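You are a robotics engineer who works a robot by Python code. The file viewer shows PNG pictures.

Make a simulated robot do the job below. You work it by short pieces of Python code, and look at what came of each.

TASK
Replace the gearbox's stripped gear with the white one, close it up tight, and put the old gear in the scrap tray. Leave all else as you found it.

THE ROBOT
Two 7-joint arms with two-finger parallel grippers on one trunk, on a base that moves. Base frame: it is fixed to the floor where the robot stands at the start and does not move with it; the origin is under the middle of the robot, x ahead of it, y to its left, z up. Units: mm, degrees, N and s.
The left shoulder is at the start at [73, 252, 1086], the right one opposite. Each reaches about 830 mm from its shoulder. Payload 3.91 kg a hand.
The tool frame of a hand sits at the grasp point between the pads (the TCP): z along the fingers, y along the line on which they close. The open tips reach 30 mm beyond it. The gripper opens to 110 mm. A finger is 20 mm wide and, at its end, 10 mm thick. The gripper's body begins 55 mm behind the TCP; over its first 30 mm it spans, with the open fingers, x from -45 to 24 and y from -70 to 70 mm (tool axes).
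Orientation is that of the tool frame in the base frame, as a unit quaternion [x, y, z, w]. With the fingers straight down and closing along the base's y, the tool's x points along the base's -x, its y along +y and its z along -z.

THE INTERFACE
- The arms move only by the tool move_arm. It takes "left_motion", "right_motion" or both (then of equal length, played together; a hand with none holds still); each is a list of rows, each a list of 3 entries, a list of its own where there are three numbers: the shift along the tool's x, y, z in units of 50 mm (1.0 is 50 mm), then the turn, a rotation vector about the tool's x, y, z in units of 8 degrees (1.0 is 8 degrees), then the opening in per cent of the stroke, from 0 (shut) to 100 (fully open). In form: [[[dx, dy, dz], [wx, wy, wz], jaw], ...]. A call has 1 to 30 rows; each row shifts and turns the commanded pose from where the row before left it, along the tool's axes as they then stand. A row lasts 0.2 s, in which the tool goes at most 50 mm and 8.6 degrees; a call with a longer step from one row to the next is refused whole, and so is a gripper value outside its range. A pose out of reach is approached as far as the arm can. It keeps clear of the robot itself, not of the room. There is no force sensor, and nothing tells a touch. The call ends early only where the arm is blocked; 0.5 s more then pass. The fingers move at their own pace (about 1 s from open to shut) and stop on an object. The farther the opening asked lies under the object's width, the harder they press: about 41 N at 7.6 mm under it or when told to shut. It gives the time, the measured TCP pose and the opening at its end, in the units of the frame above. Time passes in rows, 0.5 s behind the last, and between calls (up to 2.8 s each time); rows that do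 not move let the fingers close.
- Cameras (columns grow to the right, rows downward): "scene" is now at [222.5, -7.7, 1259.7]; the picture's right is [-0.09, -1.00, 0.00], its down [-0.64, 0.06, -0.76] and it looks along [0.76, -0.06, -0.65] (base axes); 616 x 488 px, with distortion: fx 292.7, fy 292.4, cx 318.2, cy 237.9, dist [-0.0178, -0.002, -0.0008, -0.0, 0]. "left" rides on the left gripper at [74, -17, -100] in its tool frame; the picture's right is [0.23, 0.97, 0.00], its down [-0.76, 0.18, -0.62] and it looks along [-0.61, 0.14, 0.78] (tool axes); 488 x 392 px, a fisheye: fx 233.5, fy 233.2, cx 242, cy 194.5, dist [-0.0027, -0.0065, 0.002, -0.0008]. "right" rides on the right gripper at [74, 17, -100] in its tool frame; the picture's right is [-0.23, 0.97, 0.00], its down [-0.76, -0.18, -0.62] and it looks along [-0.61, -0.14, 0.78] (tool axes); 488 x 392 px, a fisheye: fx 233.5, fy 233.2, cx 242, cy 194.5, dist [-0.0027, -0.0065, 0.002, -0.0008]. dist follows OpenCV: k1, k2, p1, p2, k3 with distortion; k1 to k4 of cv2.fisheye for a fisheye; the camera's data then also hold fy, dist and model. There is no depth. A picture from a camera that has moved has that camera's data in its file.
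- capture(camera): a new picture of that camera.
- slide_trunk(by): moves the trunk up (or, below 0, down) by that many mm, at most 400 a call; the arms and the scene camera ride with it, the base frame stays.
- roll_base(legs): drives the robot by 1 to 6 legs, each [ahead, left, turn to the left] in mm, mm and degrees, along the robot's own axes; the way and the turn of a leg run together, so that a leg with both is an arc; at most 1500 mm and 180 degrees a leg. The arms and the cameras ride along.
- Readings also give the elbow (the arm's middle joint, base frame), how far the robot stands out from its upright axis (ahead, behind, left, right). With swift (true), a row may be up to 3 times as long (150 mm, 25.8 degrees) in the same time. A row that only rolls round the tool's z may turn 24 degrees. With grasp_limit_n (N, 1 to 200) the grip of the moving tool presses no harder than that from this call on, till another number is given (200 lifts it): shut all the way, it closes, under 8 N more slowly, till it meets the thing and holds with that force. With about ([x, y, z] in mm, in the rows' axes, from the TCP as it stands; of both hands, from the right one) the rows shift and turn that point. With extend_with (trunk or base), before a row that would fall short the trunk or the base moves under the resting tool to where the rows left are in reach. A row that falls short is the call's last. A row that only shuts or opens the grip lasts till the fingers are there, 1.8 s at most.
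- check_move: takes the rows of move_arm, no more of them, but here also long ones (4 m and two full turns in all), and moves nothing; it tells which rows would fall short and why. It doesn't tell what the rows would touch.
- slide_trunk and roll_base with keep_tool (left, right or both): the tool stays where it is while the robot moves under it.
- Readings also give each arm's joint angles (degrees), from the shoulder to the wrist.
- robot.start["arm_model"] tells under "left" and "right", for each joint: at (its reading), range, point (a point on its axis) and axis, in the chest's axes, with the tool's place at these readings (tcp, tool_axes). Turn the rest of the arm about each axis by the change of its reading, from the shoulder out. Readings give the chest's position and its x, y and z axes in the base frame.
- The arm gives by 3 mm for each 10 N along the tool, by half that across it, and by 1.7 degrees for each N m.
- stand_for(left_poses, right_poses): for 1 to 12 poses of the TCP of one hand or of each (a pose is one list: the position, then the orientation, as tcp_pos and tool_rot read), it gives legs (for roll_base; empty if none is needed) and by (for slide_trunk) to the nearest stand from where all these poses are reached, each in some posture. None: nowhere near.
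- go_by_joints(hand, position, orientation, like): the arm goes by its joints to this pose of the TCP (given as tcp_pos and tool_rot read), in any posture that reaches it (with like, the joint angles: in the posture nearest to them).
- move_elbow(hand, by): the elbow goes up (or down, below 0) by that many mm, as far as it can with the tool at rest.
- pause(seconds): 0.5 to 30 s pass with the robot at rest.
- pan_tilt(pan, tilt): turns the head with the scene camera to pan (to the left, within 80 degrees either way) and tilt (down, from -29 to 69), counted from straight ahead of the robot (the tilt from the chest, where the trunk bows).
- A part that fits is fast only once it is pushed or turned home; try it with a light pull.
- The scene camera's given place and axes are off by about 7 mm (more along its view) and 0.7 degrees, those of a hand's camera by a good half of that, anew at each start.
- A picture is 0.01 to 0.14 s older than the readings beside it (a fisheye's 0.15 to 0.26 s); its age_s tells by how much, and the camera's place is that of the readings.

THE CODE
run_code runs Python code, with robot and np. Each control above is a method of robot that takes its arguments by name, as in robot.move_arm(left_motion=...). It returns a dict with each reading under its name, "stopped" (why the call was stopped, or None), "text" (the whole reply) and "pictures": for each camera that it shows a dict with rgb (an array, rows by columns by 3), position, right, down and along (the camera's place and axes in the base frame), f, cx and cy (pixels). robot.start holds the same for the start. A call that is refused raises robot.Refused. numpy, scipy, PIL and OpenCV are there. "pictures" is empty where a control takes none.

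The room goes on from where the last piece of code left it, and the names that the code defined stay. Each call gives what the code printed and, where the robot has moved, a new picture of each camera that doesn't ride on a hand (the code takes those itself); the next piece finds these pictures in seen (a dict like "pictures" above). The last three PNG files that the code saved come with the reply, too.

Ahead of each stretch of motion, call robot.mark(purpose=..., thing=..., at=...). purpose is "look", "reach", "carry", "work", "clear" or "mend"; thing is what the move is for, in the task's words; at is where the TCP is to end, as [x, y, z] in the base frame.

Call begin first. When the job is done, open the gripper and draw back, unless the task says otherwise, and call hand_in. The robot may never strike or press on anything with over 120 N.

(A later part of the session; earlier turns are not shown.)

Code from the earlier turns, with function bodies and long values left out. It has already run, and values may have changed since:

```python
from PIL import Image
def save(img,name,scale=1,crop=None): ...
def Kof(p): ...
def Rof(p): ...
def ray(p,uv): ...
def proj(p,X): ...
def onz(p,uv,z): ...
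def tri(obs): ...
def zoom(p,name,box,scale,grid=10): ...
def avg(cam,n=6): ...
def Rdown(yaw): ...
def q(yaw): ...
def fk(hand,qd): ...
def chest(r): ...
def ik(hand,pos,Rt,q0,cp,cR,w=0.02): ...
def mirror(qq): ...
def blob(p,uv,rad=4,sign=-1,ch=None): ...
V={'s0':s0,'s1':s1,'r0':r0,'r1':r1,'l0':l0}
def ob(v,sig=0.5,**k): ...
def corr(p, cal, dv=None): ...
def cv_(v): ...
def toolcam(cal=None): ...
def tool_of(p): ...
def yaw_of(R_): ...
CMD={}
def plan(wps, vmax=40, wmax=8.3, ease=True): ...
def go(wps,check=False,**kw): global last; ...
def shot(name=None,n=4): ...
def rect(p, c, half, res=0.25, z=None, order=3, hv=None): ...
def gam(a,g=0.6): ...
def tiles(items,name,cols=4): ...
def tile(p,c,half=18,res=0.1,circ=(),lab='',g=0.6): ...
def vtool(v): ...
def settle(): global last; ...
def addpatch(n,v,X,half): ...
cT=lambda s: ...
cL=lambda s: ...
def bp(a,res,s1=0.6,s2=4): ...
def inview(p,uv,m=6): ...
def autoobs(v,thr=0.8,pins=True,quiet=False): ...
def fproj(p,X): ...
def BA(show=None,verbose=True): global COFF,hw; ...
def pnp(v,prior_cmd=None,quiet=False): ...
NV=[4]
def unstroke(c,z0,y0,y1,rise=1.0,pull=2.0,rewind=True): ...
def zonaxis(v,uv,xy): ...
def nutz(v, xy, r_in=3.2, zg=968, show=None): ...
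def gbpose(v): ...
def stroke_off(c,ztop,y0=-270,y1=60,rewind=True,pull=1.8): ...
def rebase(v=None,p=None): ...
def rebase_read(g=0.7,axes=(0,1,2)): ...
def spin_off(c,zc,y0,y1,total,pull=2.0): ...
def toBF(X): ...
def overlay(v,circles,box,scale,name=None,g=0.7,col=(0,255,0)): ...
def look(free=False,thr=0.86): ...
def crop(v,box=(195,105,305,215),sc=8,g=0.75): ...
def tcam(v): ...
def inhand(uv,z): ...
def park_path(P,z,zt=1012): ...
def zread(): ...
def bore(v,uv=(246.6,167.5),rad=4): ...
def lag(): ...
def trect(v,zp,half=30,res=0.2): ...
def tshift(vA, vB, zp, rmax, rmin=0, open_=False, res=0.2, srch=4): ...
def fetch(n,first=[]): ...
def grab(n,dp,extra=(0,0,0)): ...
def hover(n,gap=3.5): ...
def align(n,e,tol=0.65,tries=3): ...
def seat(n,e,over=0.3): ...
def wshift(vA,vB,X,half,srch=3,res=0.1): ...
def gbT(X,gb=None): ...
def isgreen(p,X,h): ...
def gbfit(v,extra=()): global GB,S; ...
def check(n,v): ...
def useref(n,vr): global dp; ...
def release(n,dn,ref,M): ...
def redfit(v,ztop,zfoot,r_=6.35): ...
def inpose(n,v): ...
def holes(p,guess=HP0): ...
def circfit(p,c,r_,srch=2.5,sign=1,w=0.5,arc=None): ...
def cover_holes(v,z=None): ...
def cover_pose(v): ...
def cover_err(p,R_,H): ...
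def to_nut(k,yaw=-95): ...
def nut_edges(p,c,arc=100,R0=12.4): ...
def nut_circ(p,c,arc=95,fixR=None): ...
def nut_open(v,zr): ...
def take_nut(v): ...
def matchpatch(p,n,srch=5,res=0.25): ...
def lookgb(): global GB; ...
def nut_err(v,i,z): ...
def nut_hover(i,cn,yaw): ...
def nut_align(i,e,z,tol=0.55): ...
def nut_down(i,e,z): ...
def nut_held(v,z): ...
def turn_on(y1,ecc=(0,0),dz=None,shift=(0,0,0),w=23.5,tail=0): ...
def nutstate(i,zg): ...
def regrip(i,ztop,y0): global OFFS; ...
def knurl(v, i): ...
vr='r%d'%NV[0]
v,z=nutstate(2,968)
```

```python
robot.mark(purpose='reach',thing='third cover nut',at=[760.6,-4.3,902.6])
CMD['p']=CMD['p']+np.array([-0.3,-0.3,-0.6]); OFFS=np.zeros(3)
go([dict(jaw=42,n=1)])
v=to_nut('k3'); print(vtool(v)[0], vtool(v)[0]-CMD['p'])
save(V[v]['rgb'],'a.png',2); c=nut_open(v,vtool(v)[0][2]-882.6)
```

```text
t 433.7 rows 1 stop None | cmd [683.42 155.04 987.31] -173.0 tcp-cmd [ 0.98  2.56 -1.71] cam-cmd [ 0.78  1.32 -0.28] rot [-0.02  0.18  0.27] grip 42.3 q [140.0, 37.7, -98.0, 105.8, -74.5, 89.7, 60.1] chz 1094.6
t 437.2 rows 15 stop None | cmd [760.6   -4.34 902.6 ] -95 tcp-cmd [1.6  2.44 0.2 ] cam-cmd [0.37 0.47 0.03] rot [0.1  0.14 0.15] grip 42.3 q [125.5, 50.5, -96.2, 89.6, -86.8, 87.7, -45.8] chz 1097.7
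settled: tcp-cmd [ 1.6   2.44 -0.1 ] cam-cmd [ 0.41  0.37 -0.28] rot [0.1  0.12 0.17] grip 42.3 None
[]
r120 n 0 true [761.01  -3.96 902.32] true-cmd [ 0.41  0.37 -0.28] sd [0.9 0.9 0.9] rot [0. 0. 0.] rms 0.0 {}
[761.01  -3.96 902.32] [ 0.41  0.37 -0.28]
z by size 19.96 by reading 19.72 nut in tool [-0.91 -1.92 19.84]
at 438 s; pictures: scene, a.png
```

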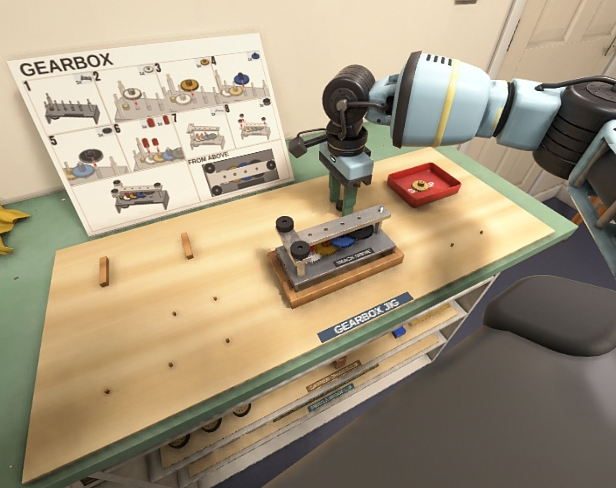

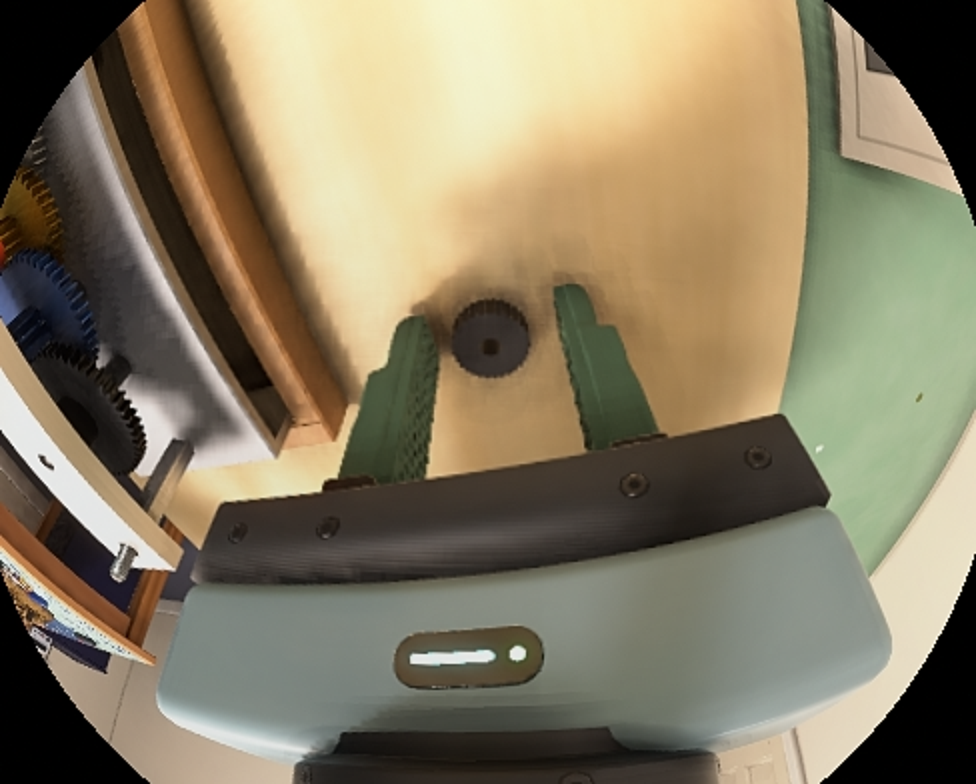

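```python
cn=take_nut(v)
if 22<last['right_grip_width']<27:
    robot.mark(purpose='carry',thing='third cover nut',at=[644.4,7.3,990.0])
    v,e=nut_hover(3,cn,37); print(e); save(V[v]['rgb'],'a.png',2)
```

```text
z by size 19.96 by reading 19.72 nut in tool [-0.91 -1.92 19.84]
t 438.3 rows 2 stop None | cmd [759.05  -5.11 902.6 ] -95 tcp-cmd [2.25 1.91 0.4 ] cam-cmd [2.01 0.94 0.56] rot [0.04 0.04 0.17] grip 23.8 q [125.5, 50.7, -96.2, 89.9, -86.8, 87.6, -45.8] chz 1097.7
settled: tcp-cmd [2.15 2.01 0.3 ] cam-cmd [2.   1.03 0.47] rot [0.04 0.05 0.18] grip 23.8 None
[]
r121 n 0 true [761.05  -4.08 903.07] true-cmd [2.   1.03 0.47] sd [0.9 0.9 0.9] rot [0. 0. 0.] rms 0.0 {}
held [-1.78 -0.26 20.14]
t 442.4 rows 16 stop None | cmd [ 643.51    6.15 1002.44] 37 tcp-cmd [-0.21  1.85 -0.54] cam-cmd [ 0.11  1.03 -0.58] rot [0.08 0.07 0.15] grip 23.8 q [132.7, 63.0, -85.0, 115.4, -78.1, 101.6, -162.9] chz 1095.8
settled: tcp-cmd [-0.11  1.95 -0.34] cam-cmd [ 0.14  1.11 -0.47] rot [0.09 0.06 0.13] grip 23.8 None
r122 ['T0', 'T1', 'T2', 'T3', 'L0', 'L1', 'L2', 'L3', 'L4', 'h1', 'pB', 'pC'] true-cmd [ 0.24  1.3  -0.19] gearbox [-0.07  0.77 -0.18] rms 0.1
nut in tool [-1.72 -0.26 20.14] off stud [2.16 1.04] top z 982.1
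[  2.16   1.04 982.1 ]
at 443 s; pictures: scene, a.png
```

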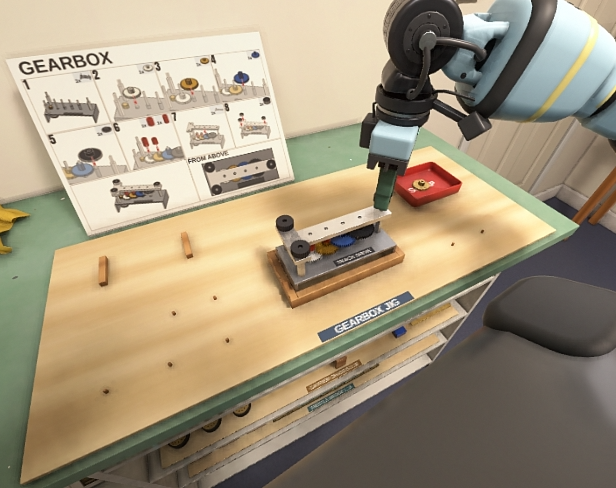

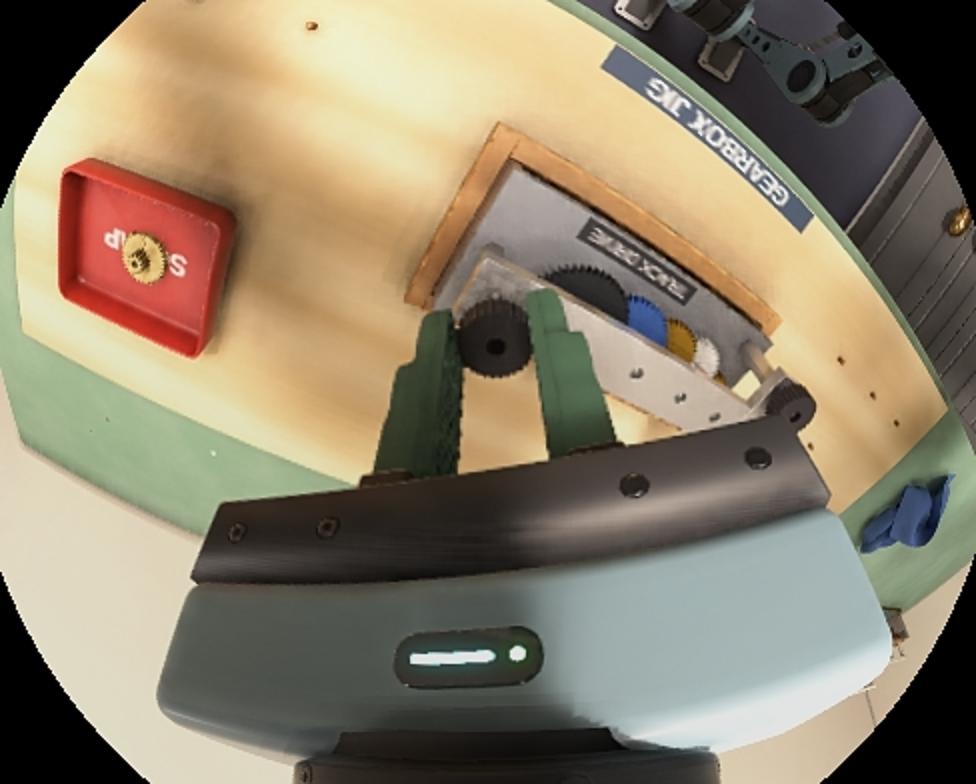

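```python
v=lookgb(); e=nut_err(v,3,cn[2])
e=nut_align(3,e,cn[2]); print(e)
if np.hypot(e[0],e[1])<0.6:
    v,e=nut_down(3,e,cn[2]); print(e); save(V[v]['rgb'],'a.png',2)
```

```text
r123 ['T0', 'T1', 'T2', 'T3', 'L0', 'L1', 'L2', 'L3', 'L4', 'h1', 'pB', 'pC'] true-cmd [ 0.13  1.32 -0.34] gearbox [-0.16  0.61 -0.29] rms 0.06
nut in tool [-1.72 -0.26 20.14] off stud [2.34 1.21] top z 981.96
t 443.6 rows 2 stop None | cmd [ 641.52    5.12 1001.68] 37 tcp-cmd [-0.22  2.88 -0.98] cam-cmd [0.02 2.28 0.43] rot [ 0.2  -0.    0.17] grip 23.8 q [132.6, 63.3, -85.0, 115.8, -78.1, 101.5, -162.8] chz 1095.8
settled: tcp-cmd [-0.12  2.88 -1.08] cam-cmd [0.09 2.17 0.3 ] rot [0.2  0.02 0.15] grip 23.8 None
r124 ['T0', 'T1', 'T2', 'T3', 'L0', 'L1', 'L2', 'L3', 'L4', 'h2', 'h3', 'pB', 'pC'] true-cmd [ 0.35  1.81 -0.86] gearbox [-0.31  0.6  -0.3 ] rms 0.1
nut in tool [-1.71 -0.25 20.14] off stud [0.73 0.7 ] top z 980.69
t 444.7 rows 2 stop None | cmd [ 640.9     4.53 1001.68] 37 tcp-cmd [0.9  2.47 0.12] cam-cmd [ 1.95 -0.27  0.32] rot [ 0.14 -0.02  0.21] grip 23.8 q [132.6, 63.5, -85.0, 115.9, -78.1, 101.5, -162.9] chz 1095.8
settled: tcp-cmd [0.9  2.47 0.12] cam-cmd [ 1.93 -0.28  0.3 ] rot [ 0.14 -0.01  0.21] grip 23.8 None
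r125 ['T0', 'T1', 'T2', 'T3', 'L0', 'L1', 'L2', 'L3', 'L4', 'h2', 'h3', 'pB', 'pC'] true-cmd [ 0.7   1.4  -0.77] gearbox [-0.16  0.55 -0.29] rms 0.14
nut in tool [-1.71 -0.25 20.14] off stud [ 0.28 -0.24] top z 980.78
[  0.28  -0.24 980.78]
t 446.6 rows 6 stop None | cmd [640.73   4.67 991.41] 37 tcp-cmd [-1.43  1.43  0.19] cam-cmd [-0.19  0.45  3.05] rot [ 0.01 -0.04  0.12] grip 23.8 q [131.6, 63.8, -85.2, 116.6, -79.0, 100.7, -162.7] chz 1095.9
settled: tcp-cmd [-1.43  1.33  0.19] cam-cmd [-0.24  0.49  3.  ] rot [ 0.04 -0.07  0.11] grip 23.8 None
r126 ['T0', 'T1', 'T2', 'T3', 'L0', 'L1', 'L2', 'L3', 'L4', 'h2', 'pC'] true-cmd [-0.11  1.25  1.76] gearbox [-0.12  0.59 -0.27] rms 0.11
nut in tool [-1.7  -0.27 20.14] off stud [-0.72 -0.35] top z 973.03
[ -0.72  -0.35 973.03]
at 447 s; pictures: scene, a.png
```

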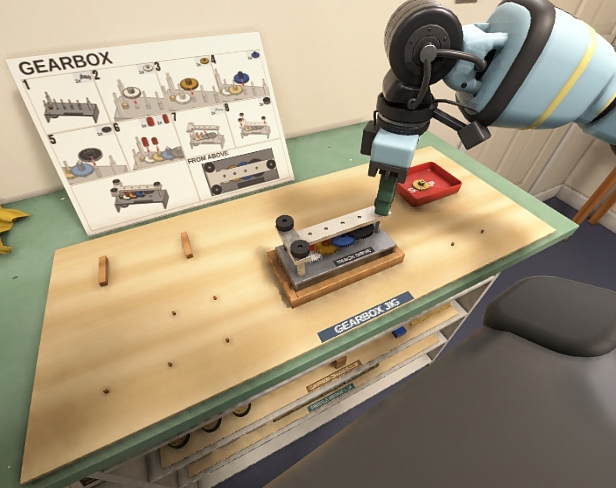

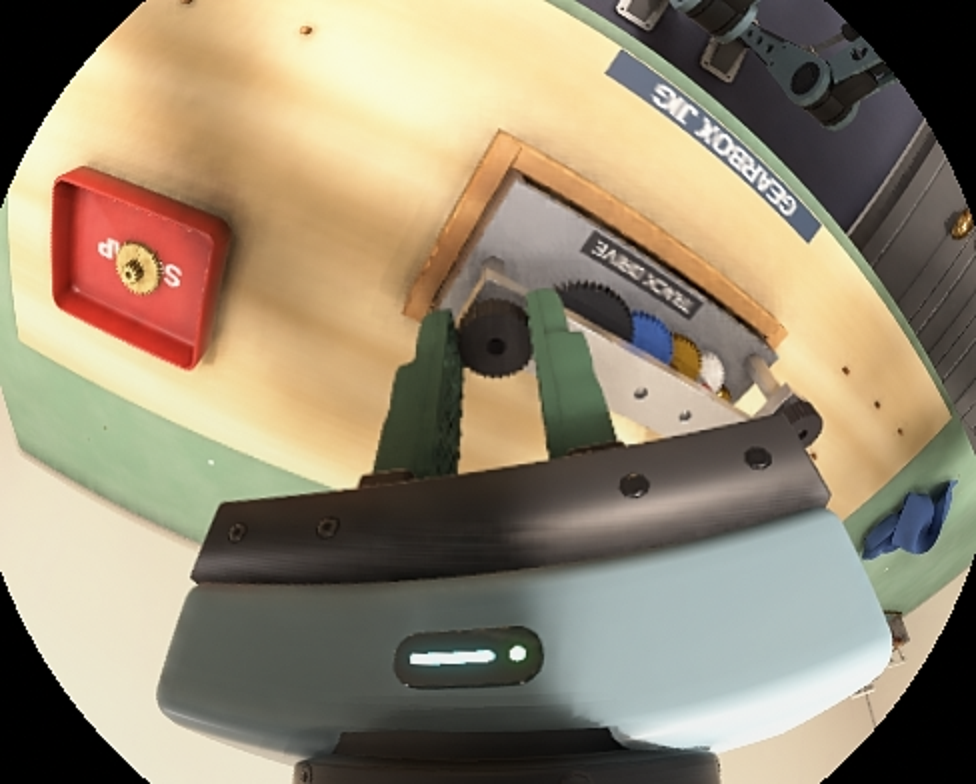

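```python
robot.mark(purpose='work',thing='third cover nut',at=[643.0,7.1,990.5])
turn_on(-289,(-1.6,0.2),shift=(0.4,0.1,0.8)); v,z=nutstate(3,971); save(V[v]['rgb'],'a.png',2); print(nut_err(v,3,cn[2]))
```

```text
t 450.4 rows 14 stop None | cmd [641.96   4.32 991.12] -289.0 tcp-cmd [1.34 1.28 1.38] cam-cmd [ 0.61 -0.18  0.97] rot [-0.08  0.03 -0.03] grip 23.8 q [145.4, 63.4, -101.9, 116.3, -75.8, 94.5, 161.7] chz 1094.7
settled: tcp-cmd [1.34 1.28 1.38] cam-cmd [-0.98  0.76  0.97] rot [-0.09  0.01 -0.1 ] grip 23.8 None
r127 ['T3', 'L0', 'L1', 'L2', 'L3', 'L4'] true-cmd [-0.26  0.52  0.6 ] gearbox [-0.12 -0.01 -0.2 ] rms 0.06
>>> nut top 970.80 hand z 991.72 hand off stud [-1.31 -1.65] tool z of top 20.9 wind-up -0.09
nut in tool [-1.72 -0.43 20.14] off stud [-0.32 -0.22] top z 971.58
[ -0.32  -0.22 971.58]
at 451 s; pictures: scene, a.png
```

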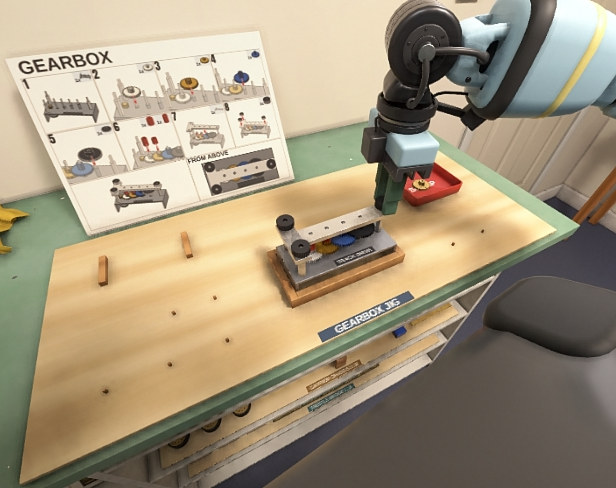

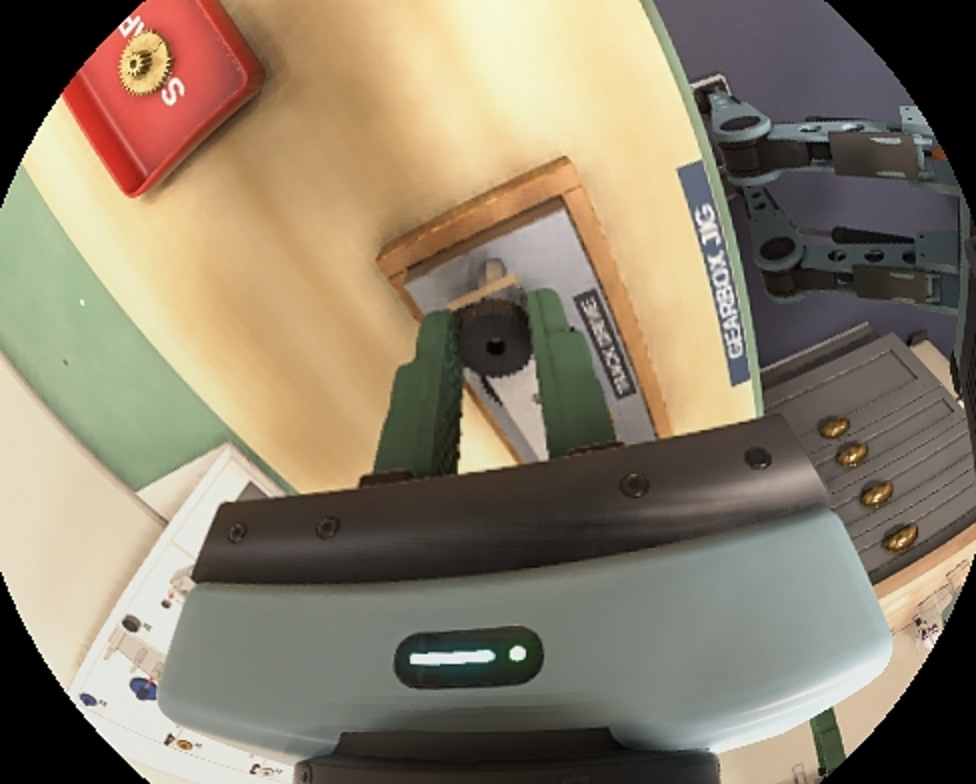

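```python
OFFS=np.array([0.0,1.0,0.0])
z=regrip(3,970.8,37)
if 969.6<z<971.6:
    turn_on(-289,dz=-0.95); v,z=nutstate(3,970)
    z=regrip(3,969.8,37)
```

```text
t 454.6 rows 15 stop None | cmd [643.01   5.49 990.4 ] 37 tcp-cmd [ 0.99  2.41 -2.4 ] cam-cmd [-0.03  2.12 -1.14] rot [ 0.36 -0.05  0.61] grip 34.2 q [133.0, 63.6, -87.4, 116.2, -78.9, 99.5, -163.6] chz 1094.4
settled: tcp-cmd [ 0.99  2.51 -2.9 ] cam-cmd [ 1.13  1.6  -1.78] rot [ 0.21 -0.    0.55] grip 34.2 None
r128 ['T0', 'T1', 'T2', 'T3', 'L0', 'L1', 'L2', 'L3', 'L4', 'pC'] true-cmd [ 0.75  1.71 -1.94] gearbox [-0.04 -0.22 -0.15] rms 0.08
>>> free nut top 970.80
t 456.1 rows 2 stop None | cmd [642.64   4.77 991.76] 37 tcp-cmd [ 1.36  3.13 -3.26] cam-cmd [-0.14  2.13 -2.29] rot [0.25 0.15 0.5 ] grip 24.3 q [133.0, 63.5, -87.3, 116.1, -78.8, 99.6, -163.4] chz 1094.5
t 459.4 rows 14 stop None | cmd [642.64   4.77 990.81] -289.0 tcp-cmd [ 1.46  3.23 -3.11] cam-cmd [ 1.85  2.15 -2.19] rot [0.18 0.13 0.15] grip 24.3 q [144.2, 63.1, -101.5, 116.3, -76.3, 93.9, 161.9] chz 1096.1
settled: tcp-cmd [ 1.46  3.23 -3.11] cam-cmd [ 1.83  2.08 -2.18] rot [0.22 0.18 0.1 ] grip 24.3 None
r129 ['T1', 'T3', 'L0', 'L1', 'L2', 'L3', 'L4'] true-cmd [ 1.01  2.28 -2.39] gearbox [ 0.29 -0.38 -0.07] rms 0.08
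>>> nut top 970.00 hand z 988.42 hand off stud [0.01 0.96] tool z of top 18.4 wind-up 0.07
t 464.3 rows 15 stop None | cmd [643.11   4.6  990.76] 37 tcp-cmd [ 0.99  1.6  -0.86] cam-cmd [ 0.64  1.37 -0.71] rot [ 0.18 -0.12  0.16] grip 34.1 q [131.0, 63.7, -86.1, 116.4, -79.7, 99.6, -163.1] chz 1098.8
settled: tcp-cmd [ 0.99  1.6  -0.86] cam-cmd [ 0.65  1.35 -0.81] rot [ 0.18 -0.12  0.15] grip 34.1 None
r130 ['T0', 'T1', 'T2', 'T3', 'L0', 'L1', 'L2', 'L3', 'L4', 'h3', 'pC'] true-cmd [-0.01  1.62 -1.29] gearbox [ 0.11 -0.31 -0.02] rms 0.11
>>> free nut top 969.80
t 465.4 rows 1 stop None | cmd [643.11   4.6  990.76] 37 tcp-cmd [ 0.89  1.7  -0.86] cam-cmd [ 0.57  1.43 -0.74] rot [ 0.24 -0.07  0.13] grip 24.3 q [131.0, 63.8, -86.1, 116.3, -79.7, 99.6, -163.1] chz 1098.8
at 465 s; pictures: scene
```

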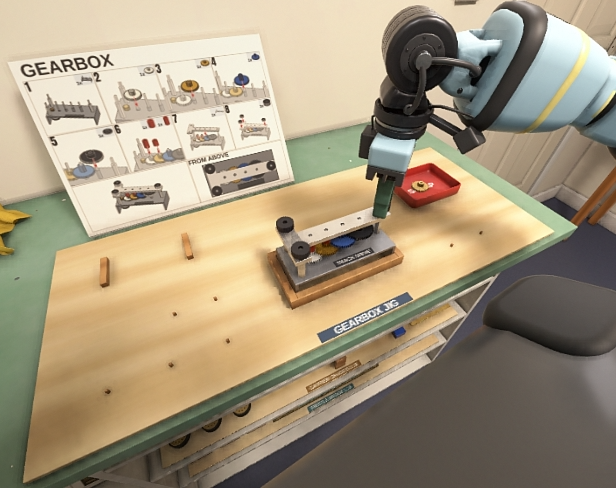

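```python
turn_on(-289,dz=-0.95); v,z=nutstate(3,969)
z=regrip(3,968.9,37)
turn_on(-289,dz=-0.95); v,z=nutstate(3,968); print(knurl(v,3)); save(V[v]['rgb'],'a.png',2)
```

```text
t 468.7 rows 14 stop None | cmd [643.11   4.6  989.81] -289.0 tcp-cmd [-0.61  2.1  -1.11] cam-cmd [-0.54  1.27 -2.7 ] rot [-0.11 -0.05  0.11] grip 24.2 q [144.4, 63.2, -101.5, 116.3, -76.4, 94.1, 161.8] chz 1095.0
settled: tcp-cmd [-0.61  2.1  -1.11] cam-cmd [-0.54  1.29 -2.69] rot [-0.1  -0.05  0.1 ] grip 24.2 None
r131 ['T1', 'T3', 'L0', 'L1', 'L2', 'L3', 'L4'] true-cmd [-0.31  1.77 -2.04] gearbox [-0.02 -0.43 -0.04] rms 0.06
>>> nut top 968.55 hand z 987.77 hand off stud [-0.57  0.32] tool z of top 19.2 wind-up 0.07
t 472.9 rows 15 stop None | cmd [643.22   4.47 989.81] 37 tcp-cmd [-0.32  2.03 -1.51] cam-cmd [ 0.94  2.43 -0.92] rot [ 0.2  -0.06  0.15] grip 34.4 q [132.4, 63.7, -87.2, 116.3, -79.3, 99.3, -163.3] chz 1096.3
settled: tcp-cmd [-0.32  2.13 -1.61] cam-cmd [ 0.92  2.54 -0.93] rot [ 0.2  -0.06  0.18] grip 34.4 None
r132 ['T0', 'T1', 'T2', 'T3', 'L0', 'L1', 'L2', 'L3', 'L4', 'pC'] true-cmd [ 0.49  1.85 -1.53] gearbox [ 0.13 -0.36 -0.03] rms 0.07
>>> free nut top 969.25
t 473.9 rows 1 stop None | cmd [643.22   4.47 989.81] 37 tcp-cmd [-0.52  2.43 -1.61] cam-cmd [ 0.72  2.86 -0.96] rot [ 0.24 -0.02  0.21] grip 24.1 q [132.3, 63.7, -87.2, 116.3, -79.3, 99.2, -163.3] chz 1096.3
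t 477.3 rows 14 stop None | cmd [643.22   4.47 988.86] -289.0 tcp-cmd [ 1.08  3.13 -1.06] cam-cmd [-1.3   2.78 -1.4 ] rot [0.13 0.12 0.32] grip 24.1 q [143.6, 63.2, -101.0, 116.2, -76.6, 94.1, 161.7] chz 1096.1
settled: tcp-cmd [ 1.08  3.13 -1.06] cam-cmd [ 0.16  2.62 -1.18] rot [ 0.15  0.13 -0.1 ] grip 24.1 None
r133 ['T1', 'T3', 'L0', 'L1', 'L2', 'L3', 'L4'] true-cmd [-0.02  1.92 -1.71] gearbox [ 0.19 -0.35 -0.03] rms 0.06
>>> nut top 967.95 hand z 987.15 hand off stud [-0.4   0.26] tool z of top 19.2 wind-up -0.08
{30: (0.078, -1.7), 32: (0.049, 1.8), 36: (0.037, 2.5), 40: (0.024, 3.5)}
at 478 s; pictures: scene, a.png
```

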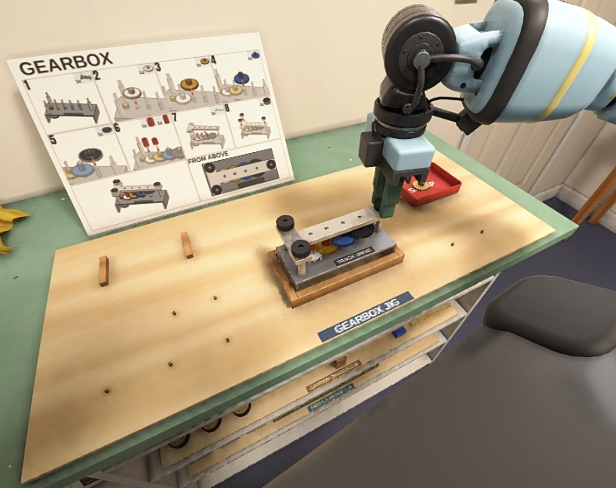

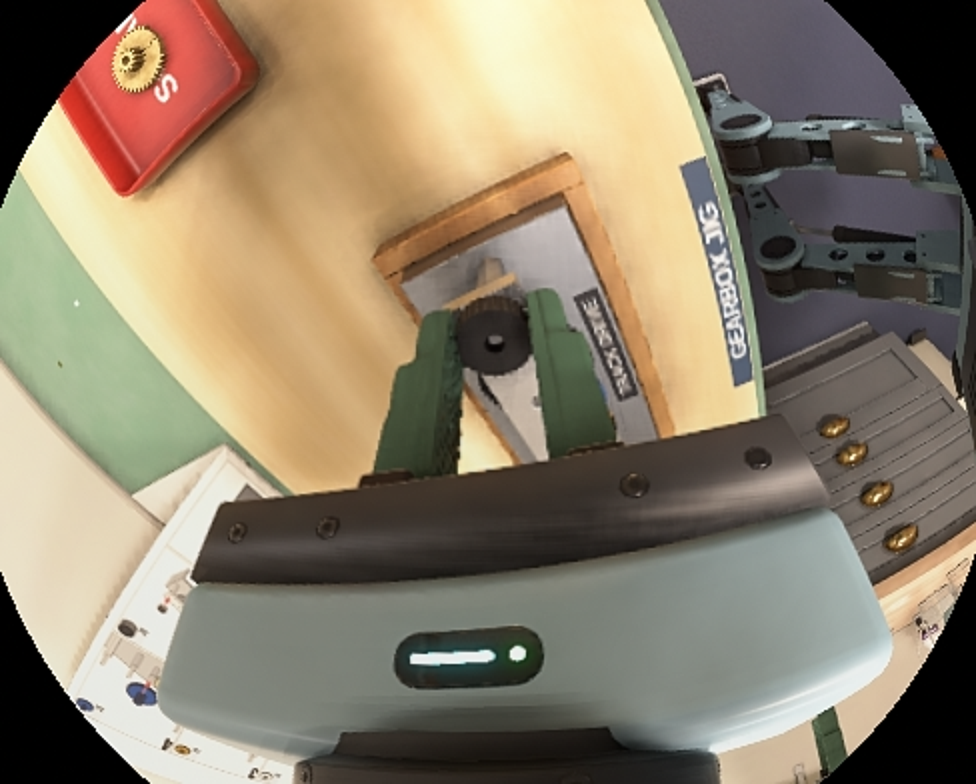

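```python
z=regrip(3,968.2,37); vr='r%d'%NV[0]; print('free',knurl(vr,3))
turn_on(-171,dz=-0.4,w=15); v,z=nutstate(3,968); print(knurl(v,3)); save(V[v]['rgb'],'a.png',2)
```

```text
t 481.5 rows 15 stop None | cmd [643.21   4.36 989.26] 37 tcp-cmd [ 1.49  2.14 -3.16] cam-cmd [ 1.25  1.42 -3.1 ] rot [0.26 0.06 0.47] grip 33.9 q [130.6, 63.8, -86.2, 116.2, -80.0, 99.3, -163.6] chz 1098.2
settled: tcp-cmd [ 0.69  1.44 -2.46] cam-cmd [ 1.39  1.83 -2.22] rot [ 0.24 -0.01  0.27] grip 33.9 None
r134 ['T0', 'T1', 'T2', 'T3', 'L0', 'L1', 'L2', 'L3', 'L4', 'pC'] true-cmd [ 0.9   1.44 -2.59] gearbox [ 0.14 -0.33 -0.02] rms 0.1
>>> free nut top 967.95
t 482.7 rows 2 stop None | cmd [642.81   4.6  990.06] 37 tcp-cmd [ 1.99  2.8  -3.06] cam-cmd [ 0.51  1.89 -1.8 ] rot [0.37 0.04 0.24] grip 24.0 q [130.7, 63.8, -86.1, 116.3, -79.8, 99.4, -163.3] chz 1098.1
free {30: (0.075, -1.5), 32: (0.056, 0.2), 36: (0.042, -1.6), 40: (0.015, -3.2)}
t 486.0 rows 14 stop None | cmd [642.81   4.6  989.66] -171.0 tcp-cmd [ 1.19  3.3  -3.06] cam-cmd [-0.83  0.37 -1.89] rot [0.12 0.12 0.57] grip 24.3 q [138.5, 63.8, -95.2, 116.5, -77.9, 96.1, 43.9] chz 1096.9
settled: tcp-cmd [ 1.19  3.3  -3.06] cam-cmd [-0.87  0.5  -1.46] rot [0.23 0.21 0.33] grip 24.3 None
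r135 ['L0', 'L1', 'L2', 'h1', 'h2', 'h3', 'pB', 'pC', 'pD', 'pR'] true-cmd [-0.23  0.25 -2.14] gearbox [ 0.8  -0.32 -0.07] rms 0.24
>>> nut top 969.10 hand z 987.51 hand off stud [-1.55 -1.31] tool z of top 18.4 wind-up 0.38
{30: (0.083, 6.0), 32: (0.035, -5.3), 36: (0.002, -4.6), 40: (0.005, -2.8)}
at 486 s; pictures: scene, a.png
```

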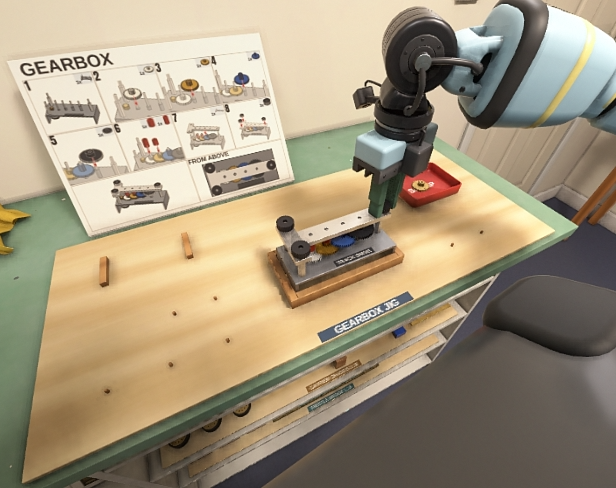

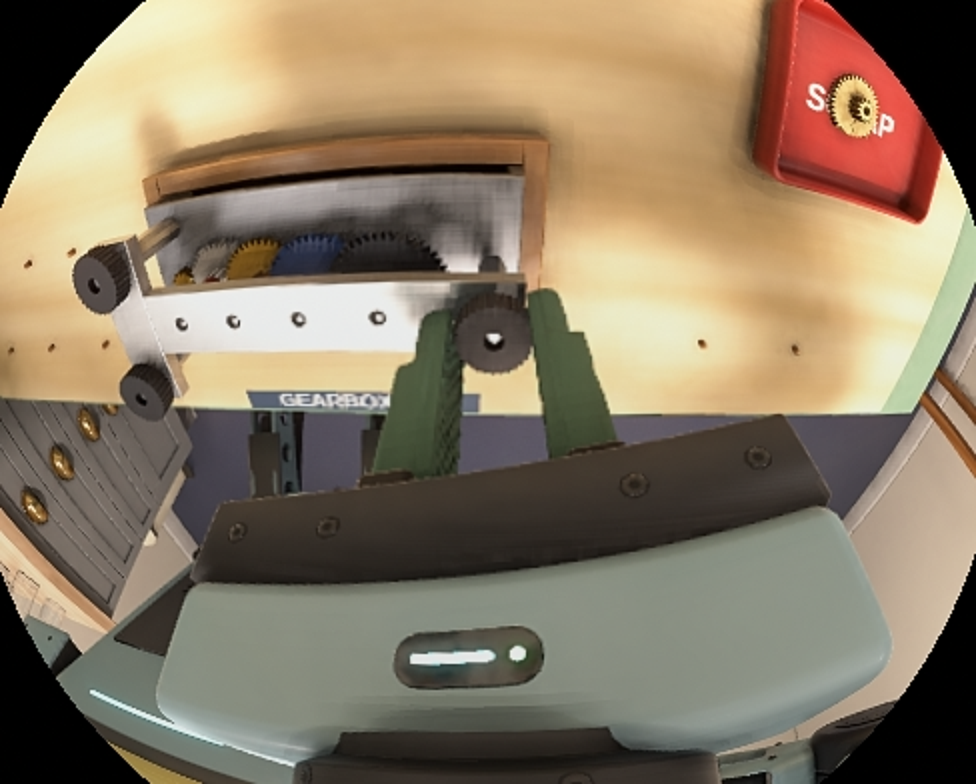

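```python
turn_on(-189,dz=0,w=9); v,z=nutstate(3,968); print(knurl(v,3)); save(V[v]['rgb'],'a.png',2)
```

```text
t 487.2 rows 2 stop None | cmd [642.81   4.6  989.66] -189.0 tcp-cmd [ 1.69  3.4  -2.96] cam-cmd [ 0.18  1.46 -2.66] rot [0.37 0.18 1.02] grip 24.2 q [138.3, 63.8, -95.0, 116.4, -77.9, 96.1, 61.3] chz 1096.8
settled: tcp-cmd [ 1.69  3.4  -2.96] cam-cmd [ 0.23  1.5  -2.97] rot [0.37 0.17 0.74] grip 24.2 None
r136 ['L0', 'h1', 'h2', 'h3', 'pB', 'pD', 'pR'] true-cmd [ 0.23  0.67 -2.65] gearbox [ 1.1  -0.38 -0.11] rms 0.25
>>> nut top 968.45 hand z 987.01 hand off stud [-1.33 -0.83] tool z of top 18.6 wind-up 0.91
{30: (0.069, -5.0), 32: (0.064, 4.9), 36: (0.024, -1.8), 40: (0.039, 1.2)}
at 488 s; pictures: scene, a.png
```

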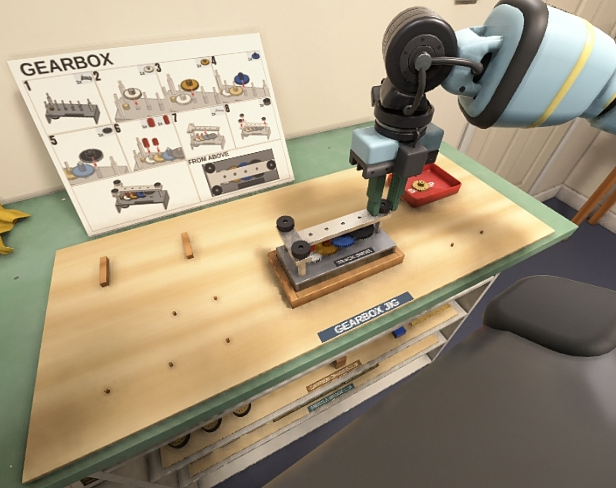

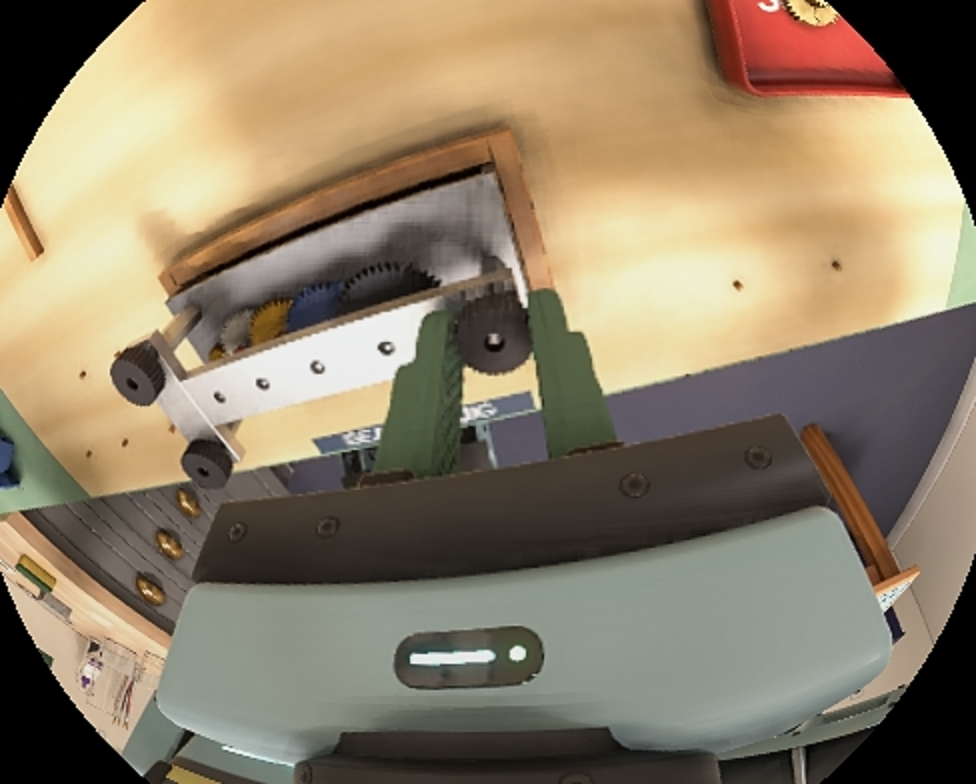

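```python
robot.mark(purpose='clear',thing='third cover nut',at=[600,-60,1090])
c=CMD['p'].copy()
go([dict(jaw=45,n=1),dict(p=[c[0],c[1],1025],n=2,ease=False,jaw=50),dict(p=[600,-60,1090],n=4,jaw=70)]); settle()
shot('fin'); save(V['fin']['rgb'],'a.png',2)
s=avg('scene'); img=s['rgb'] if isinstance(s,dict) else s
save(np.clip(img,0,255).astype(np.uint8),'b.png',5,(250,150,480,320))
```

```text
t 489.8 rows 7 stop None | cmd [ 600.  -60. 1090.] -189.0 tcp-cmd [ 1.7 -0.6 -1.7] cam-cmd [ 0.45 -1.69 -3.27] rot [0.25 0.01 0.25] grip 70.1 q [149.8, 71.9, -88.9, 113.4, -69.0, 112.2, 55.0] chz 1096.4
settled: tcp-cmd [ 2.  -0.4 -2.1] cam-cmd [ 0.69 -1.51 -3.58] rot [0.17 0.11 0.22] grip 70.1 None
at 490 s; pictures: scene, a.png, b.png
```

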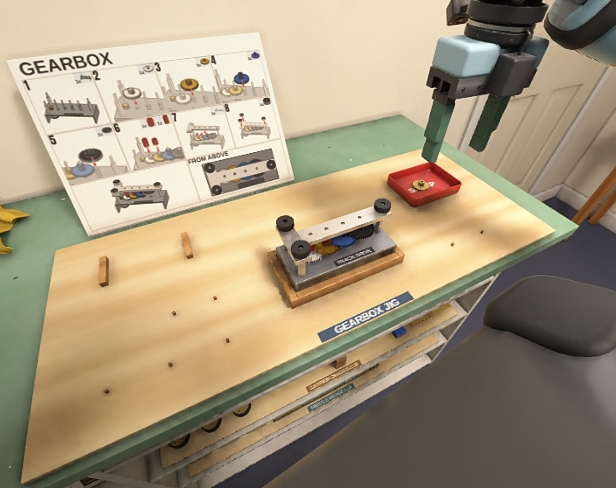

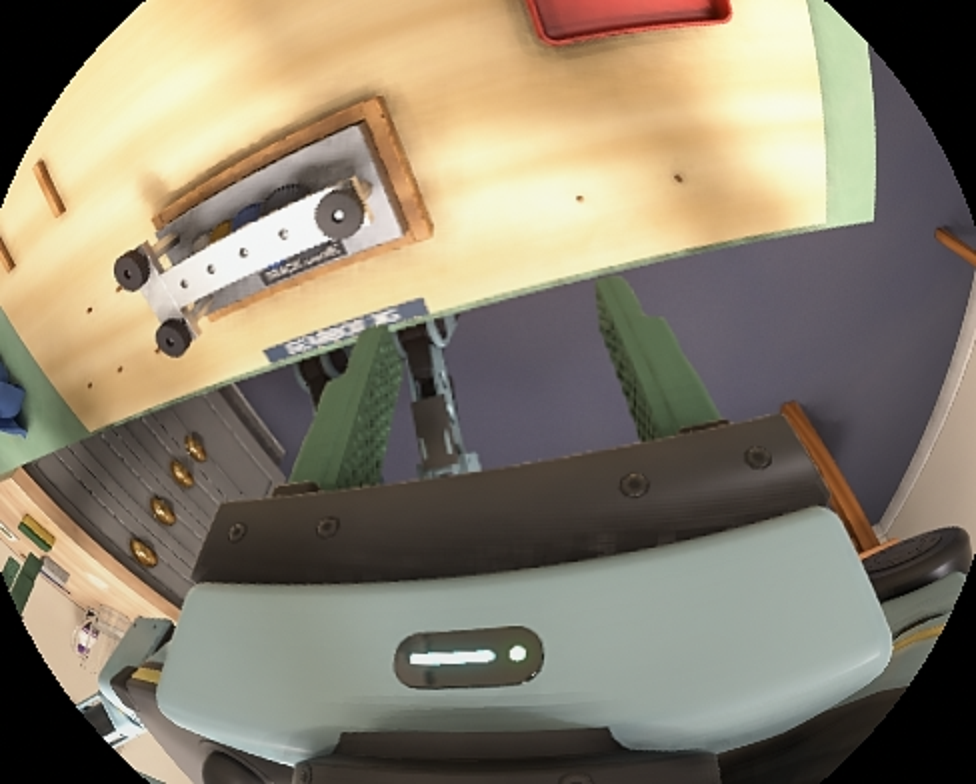

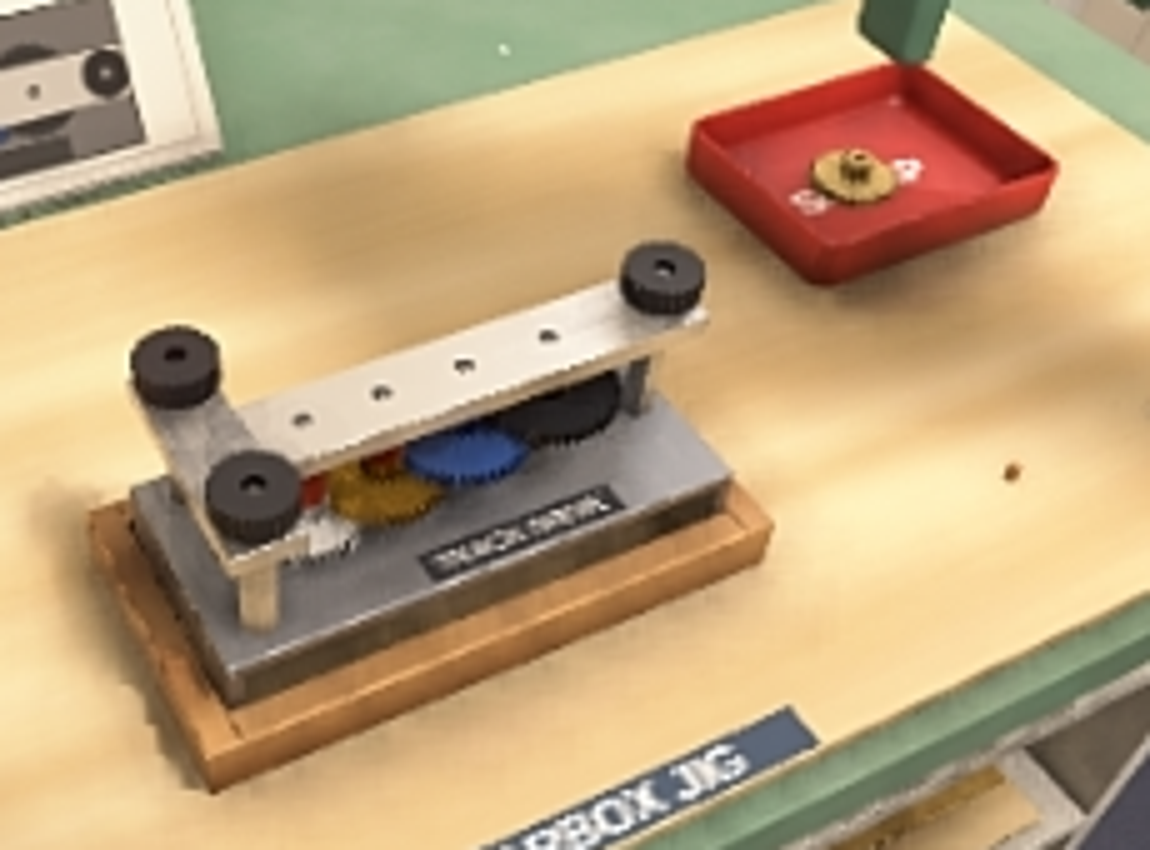

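```python
ks=[(k,np.round(V[k]['position'],0)) for k in V if V[k]['rgb'].shape[1]==616]
print(ks)
now=np.clip(img,0,255).astype(np.uint8)
pos=np.array(seen['scene']['position'])
c=[k for k,p in ks if np.linalg.norm(p-pos)<40]
print(pos,c)
if c:
    a=np.clip(V[c[0]]['rgb'],0,255).astype(np.uint8)
    z=lambda im:np.array(Image.fromarray(im).crop((255,185,415,315)).resize((800,650),Image.BICUBIC))
    tiles([z(a),z(now)],'a.png',2); tiles([a,now],'b.png',2)
```

```text
[('s0', array([ 222.,   -8., 1260.])), ('s1', array([ 401.,  270., 1251.])), ('s2', array([ 400.,  270., 1253.])), ('s3', array([ 401.,  270., 1250.])), ('s4', array([ 401.,  270., 1249.])), ('s5', array([ 400.,  270., 1251.])), ('s6', array([ 402.,  270., 1247.])), ('s7', array([ 401.,  270., 1249.])), ('s8', array([ 400.,  270., 1253.])), ('s9', array([ 401.,  270., 1249.])), ('s10', array([ 401.,  270., 1250.])), ('s11', array([ 402.,  270., 1248.]))]
[ 400.7  270.3 1251. ] ['s1', 's2', 's3', 's4', 's5', 's6', 's7', 's8', 's9', 's10', 's11']
at 490 s; pictures: a.png, b.png
```

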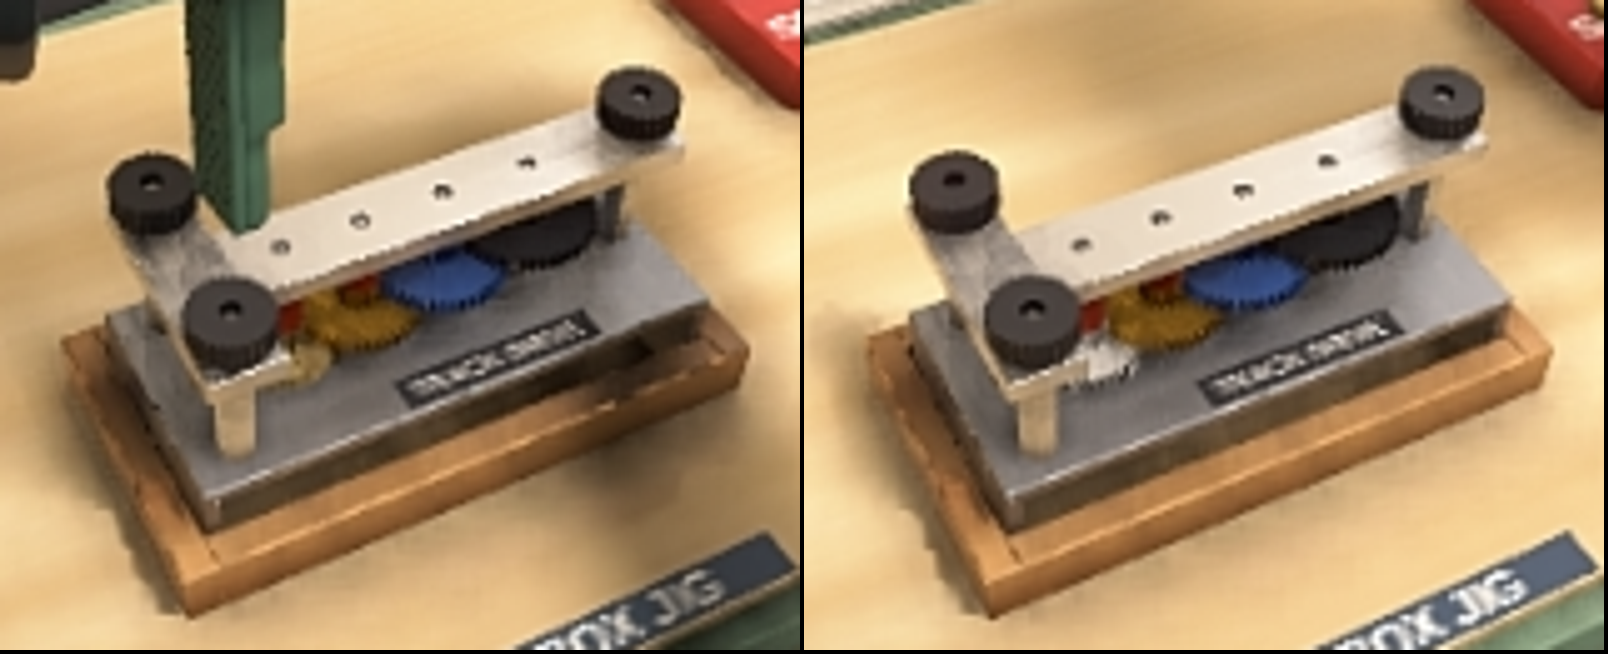

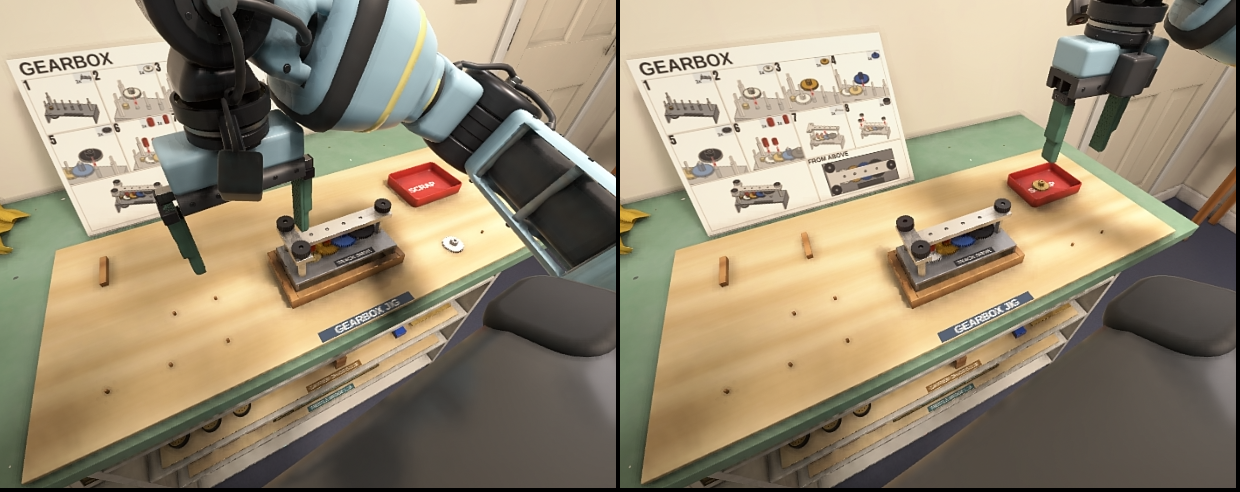

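Request:
hand_in()

```text
Handed in.
```

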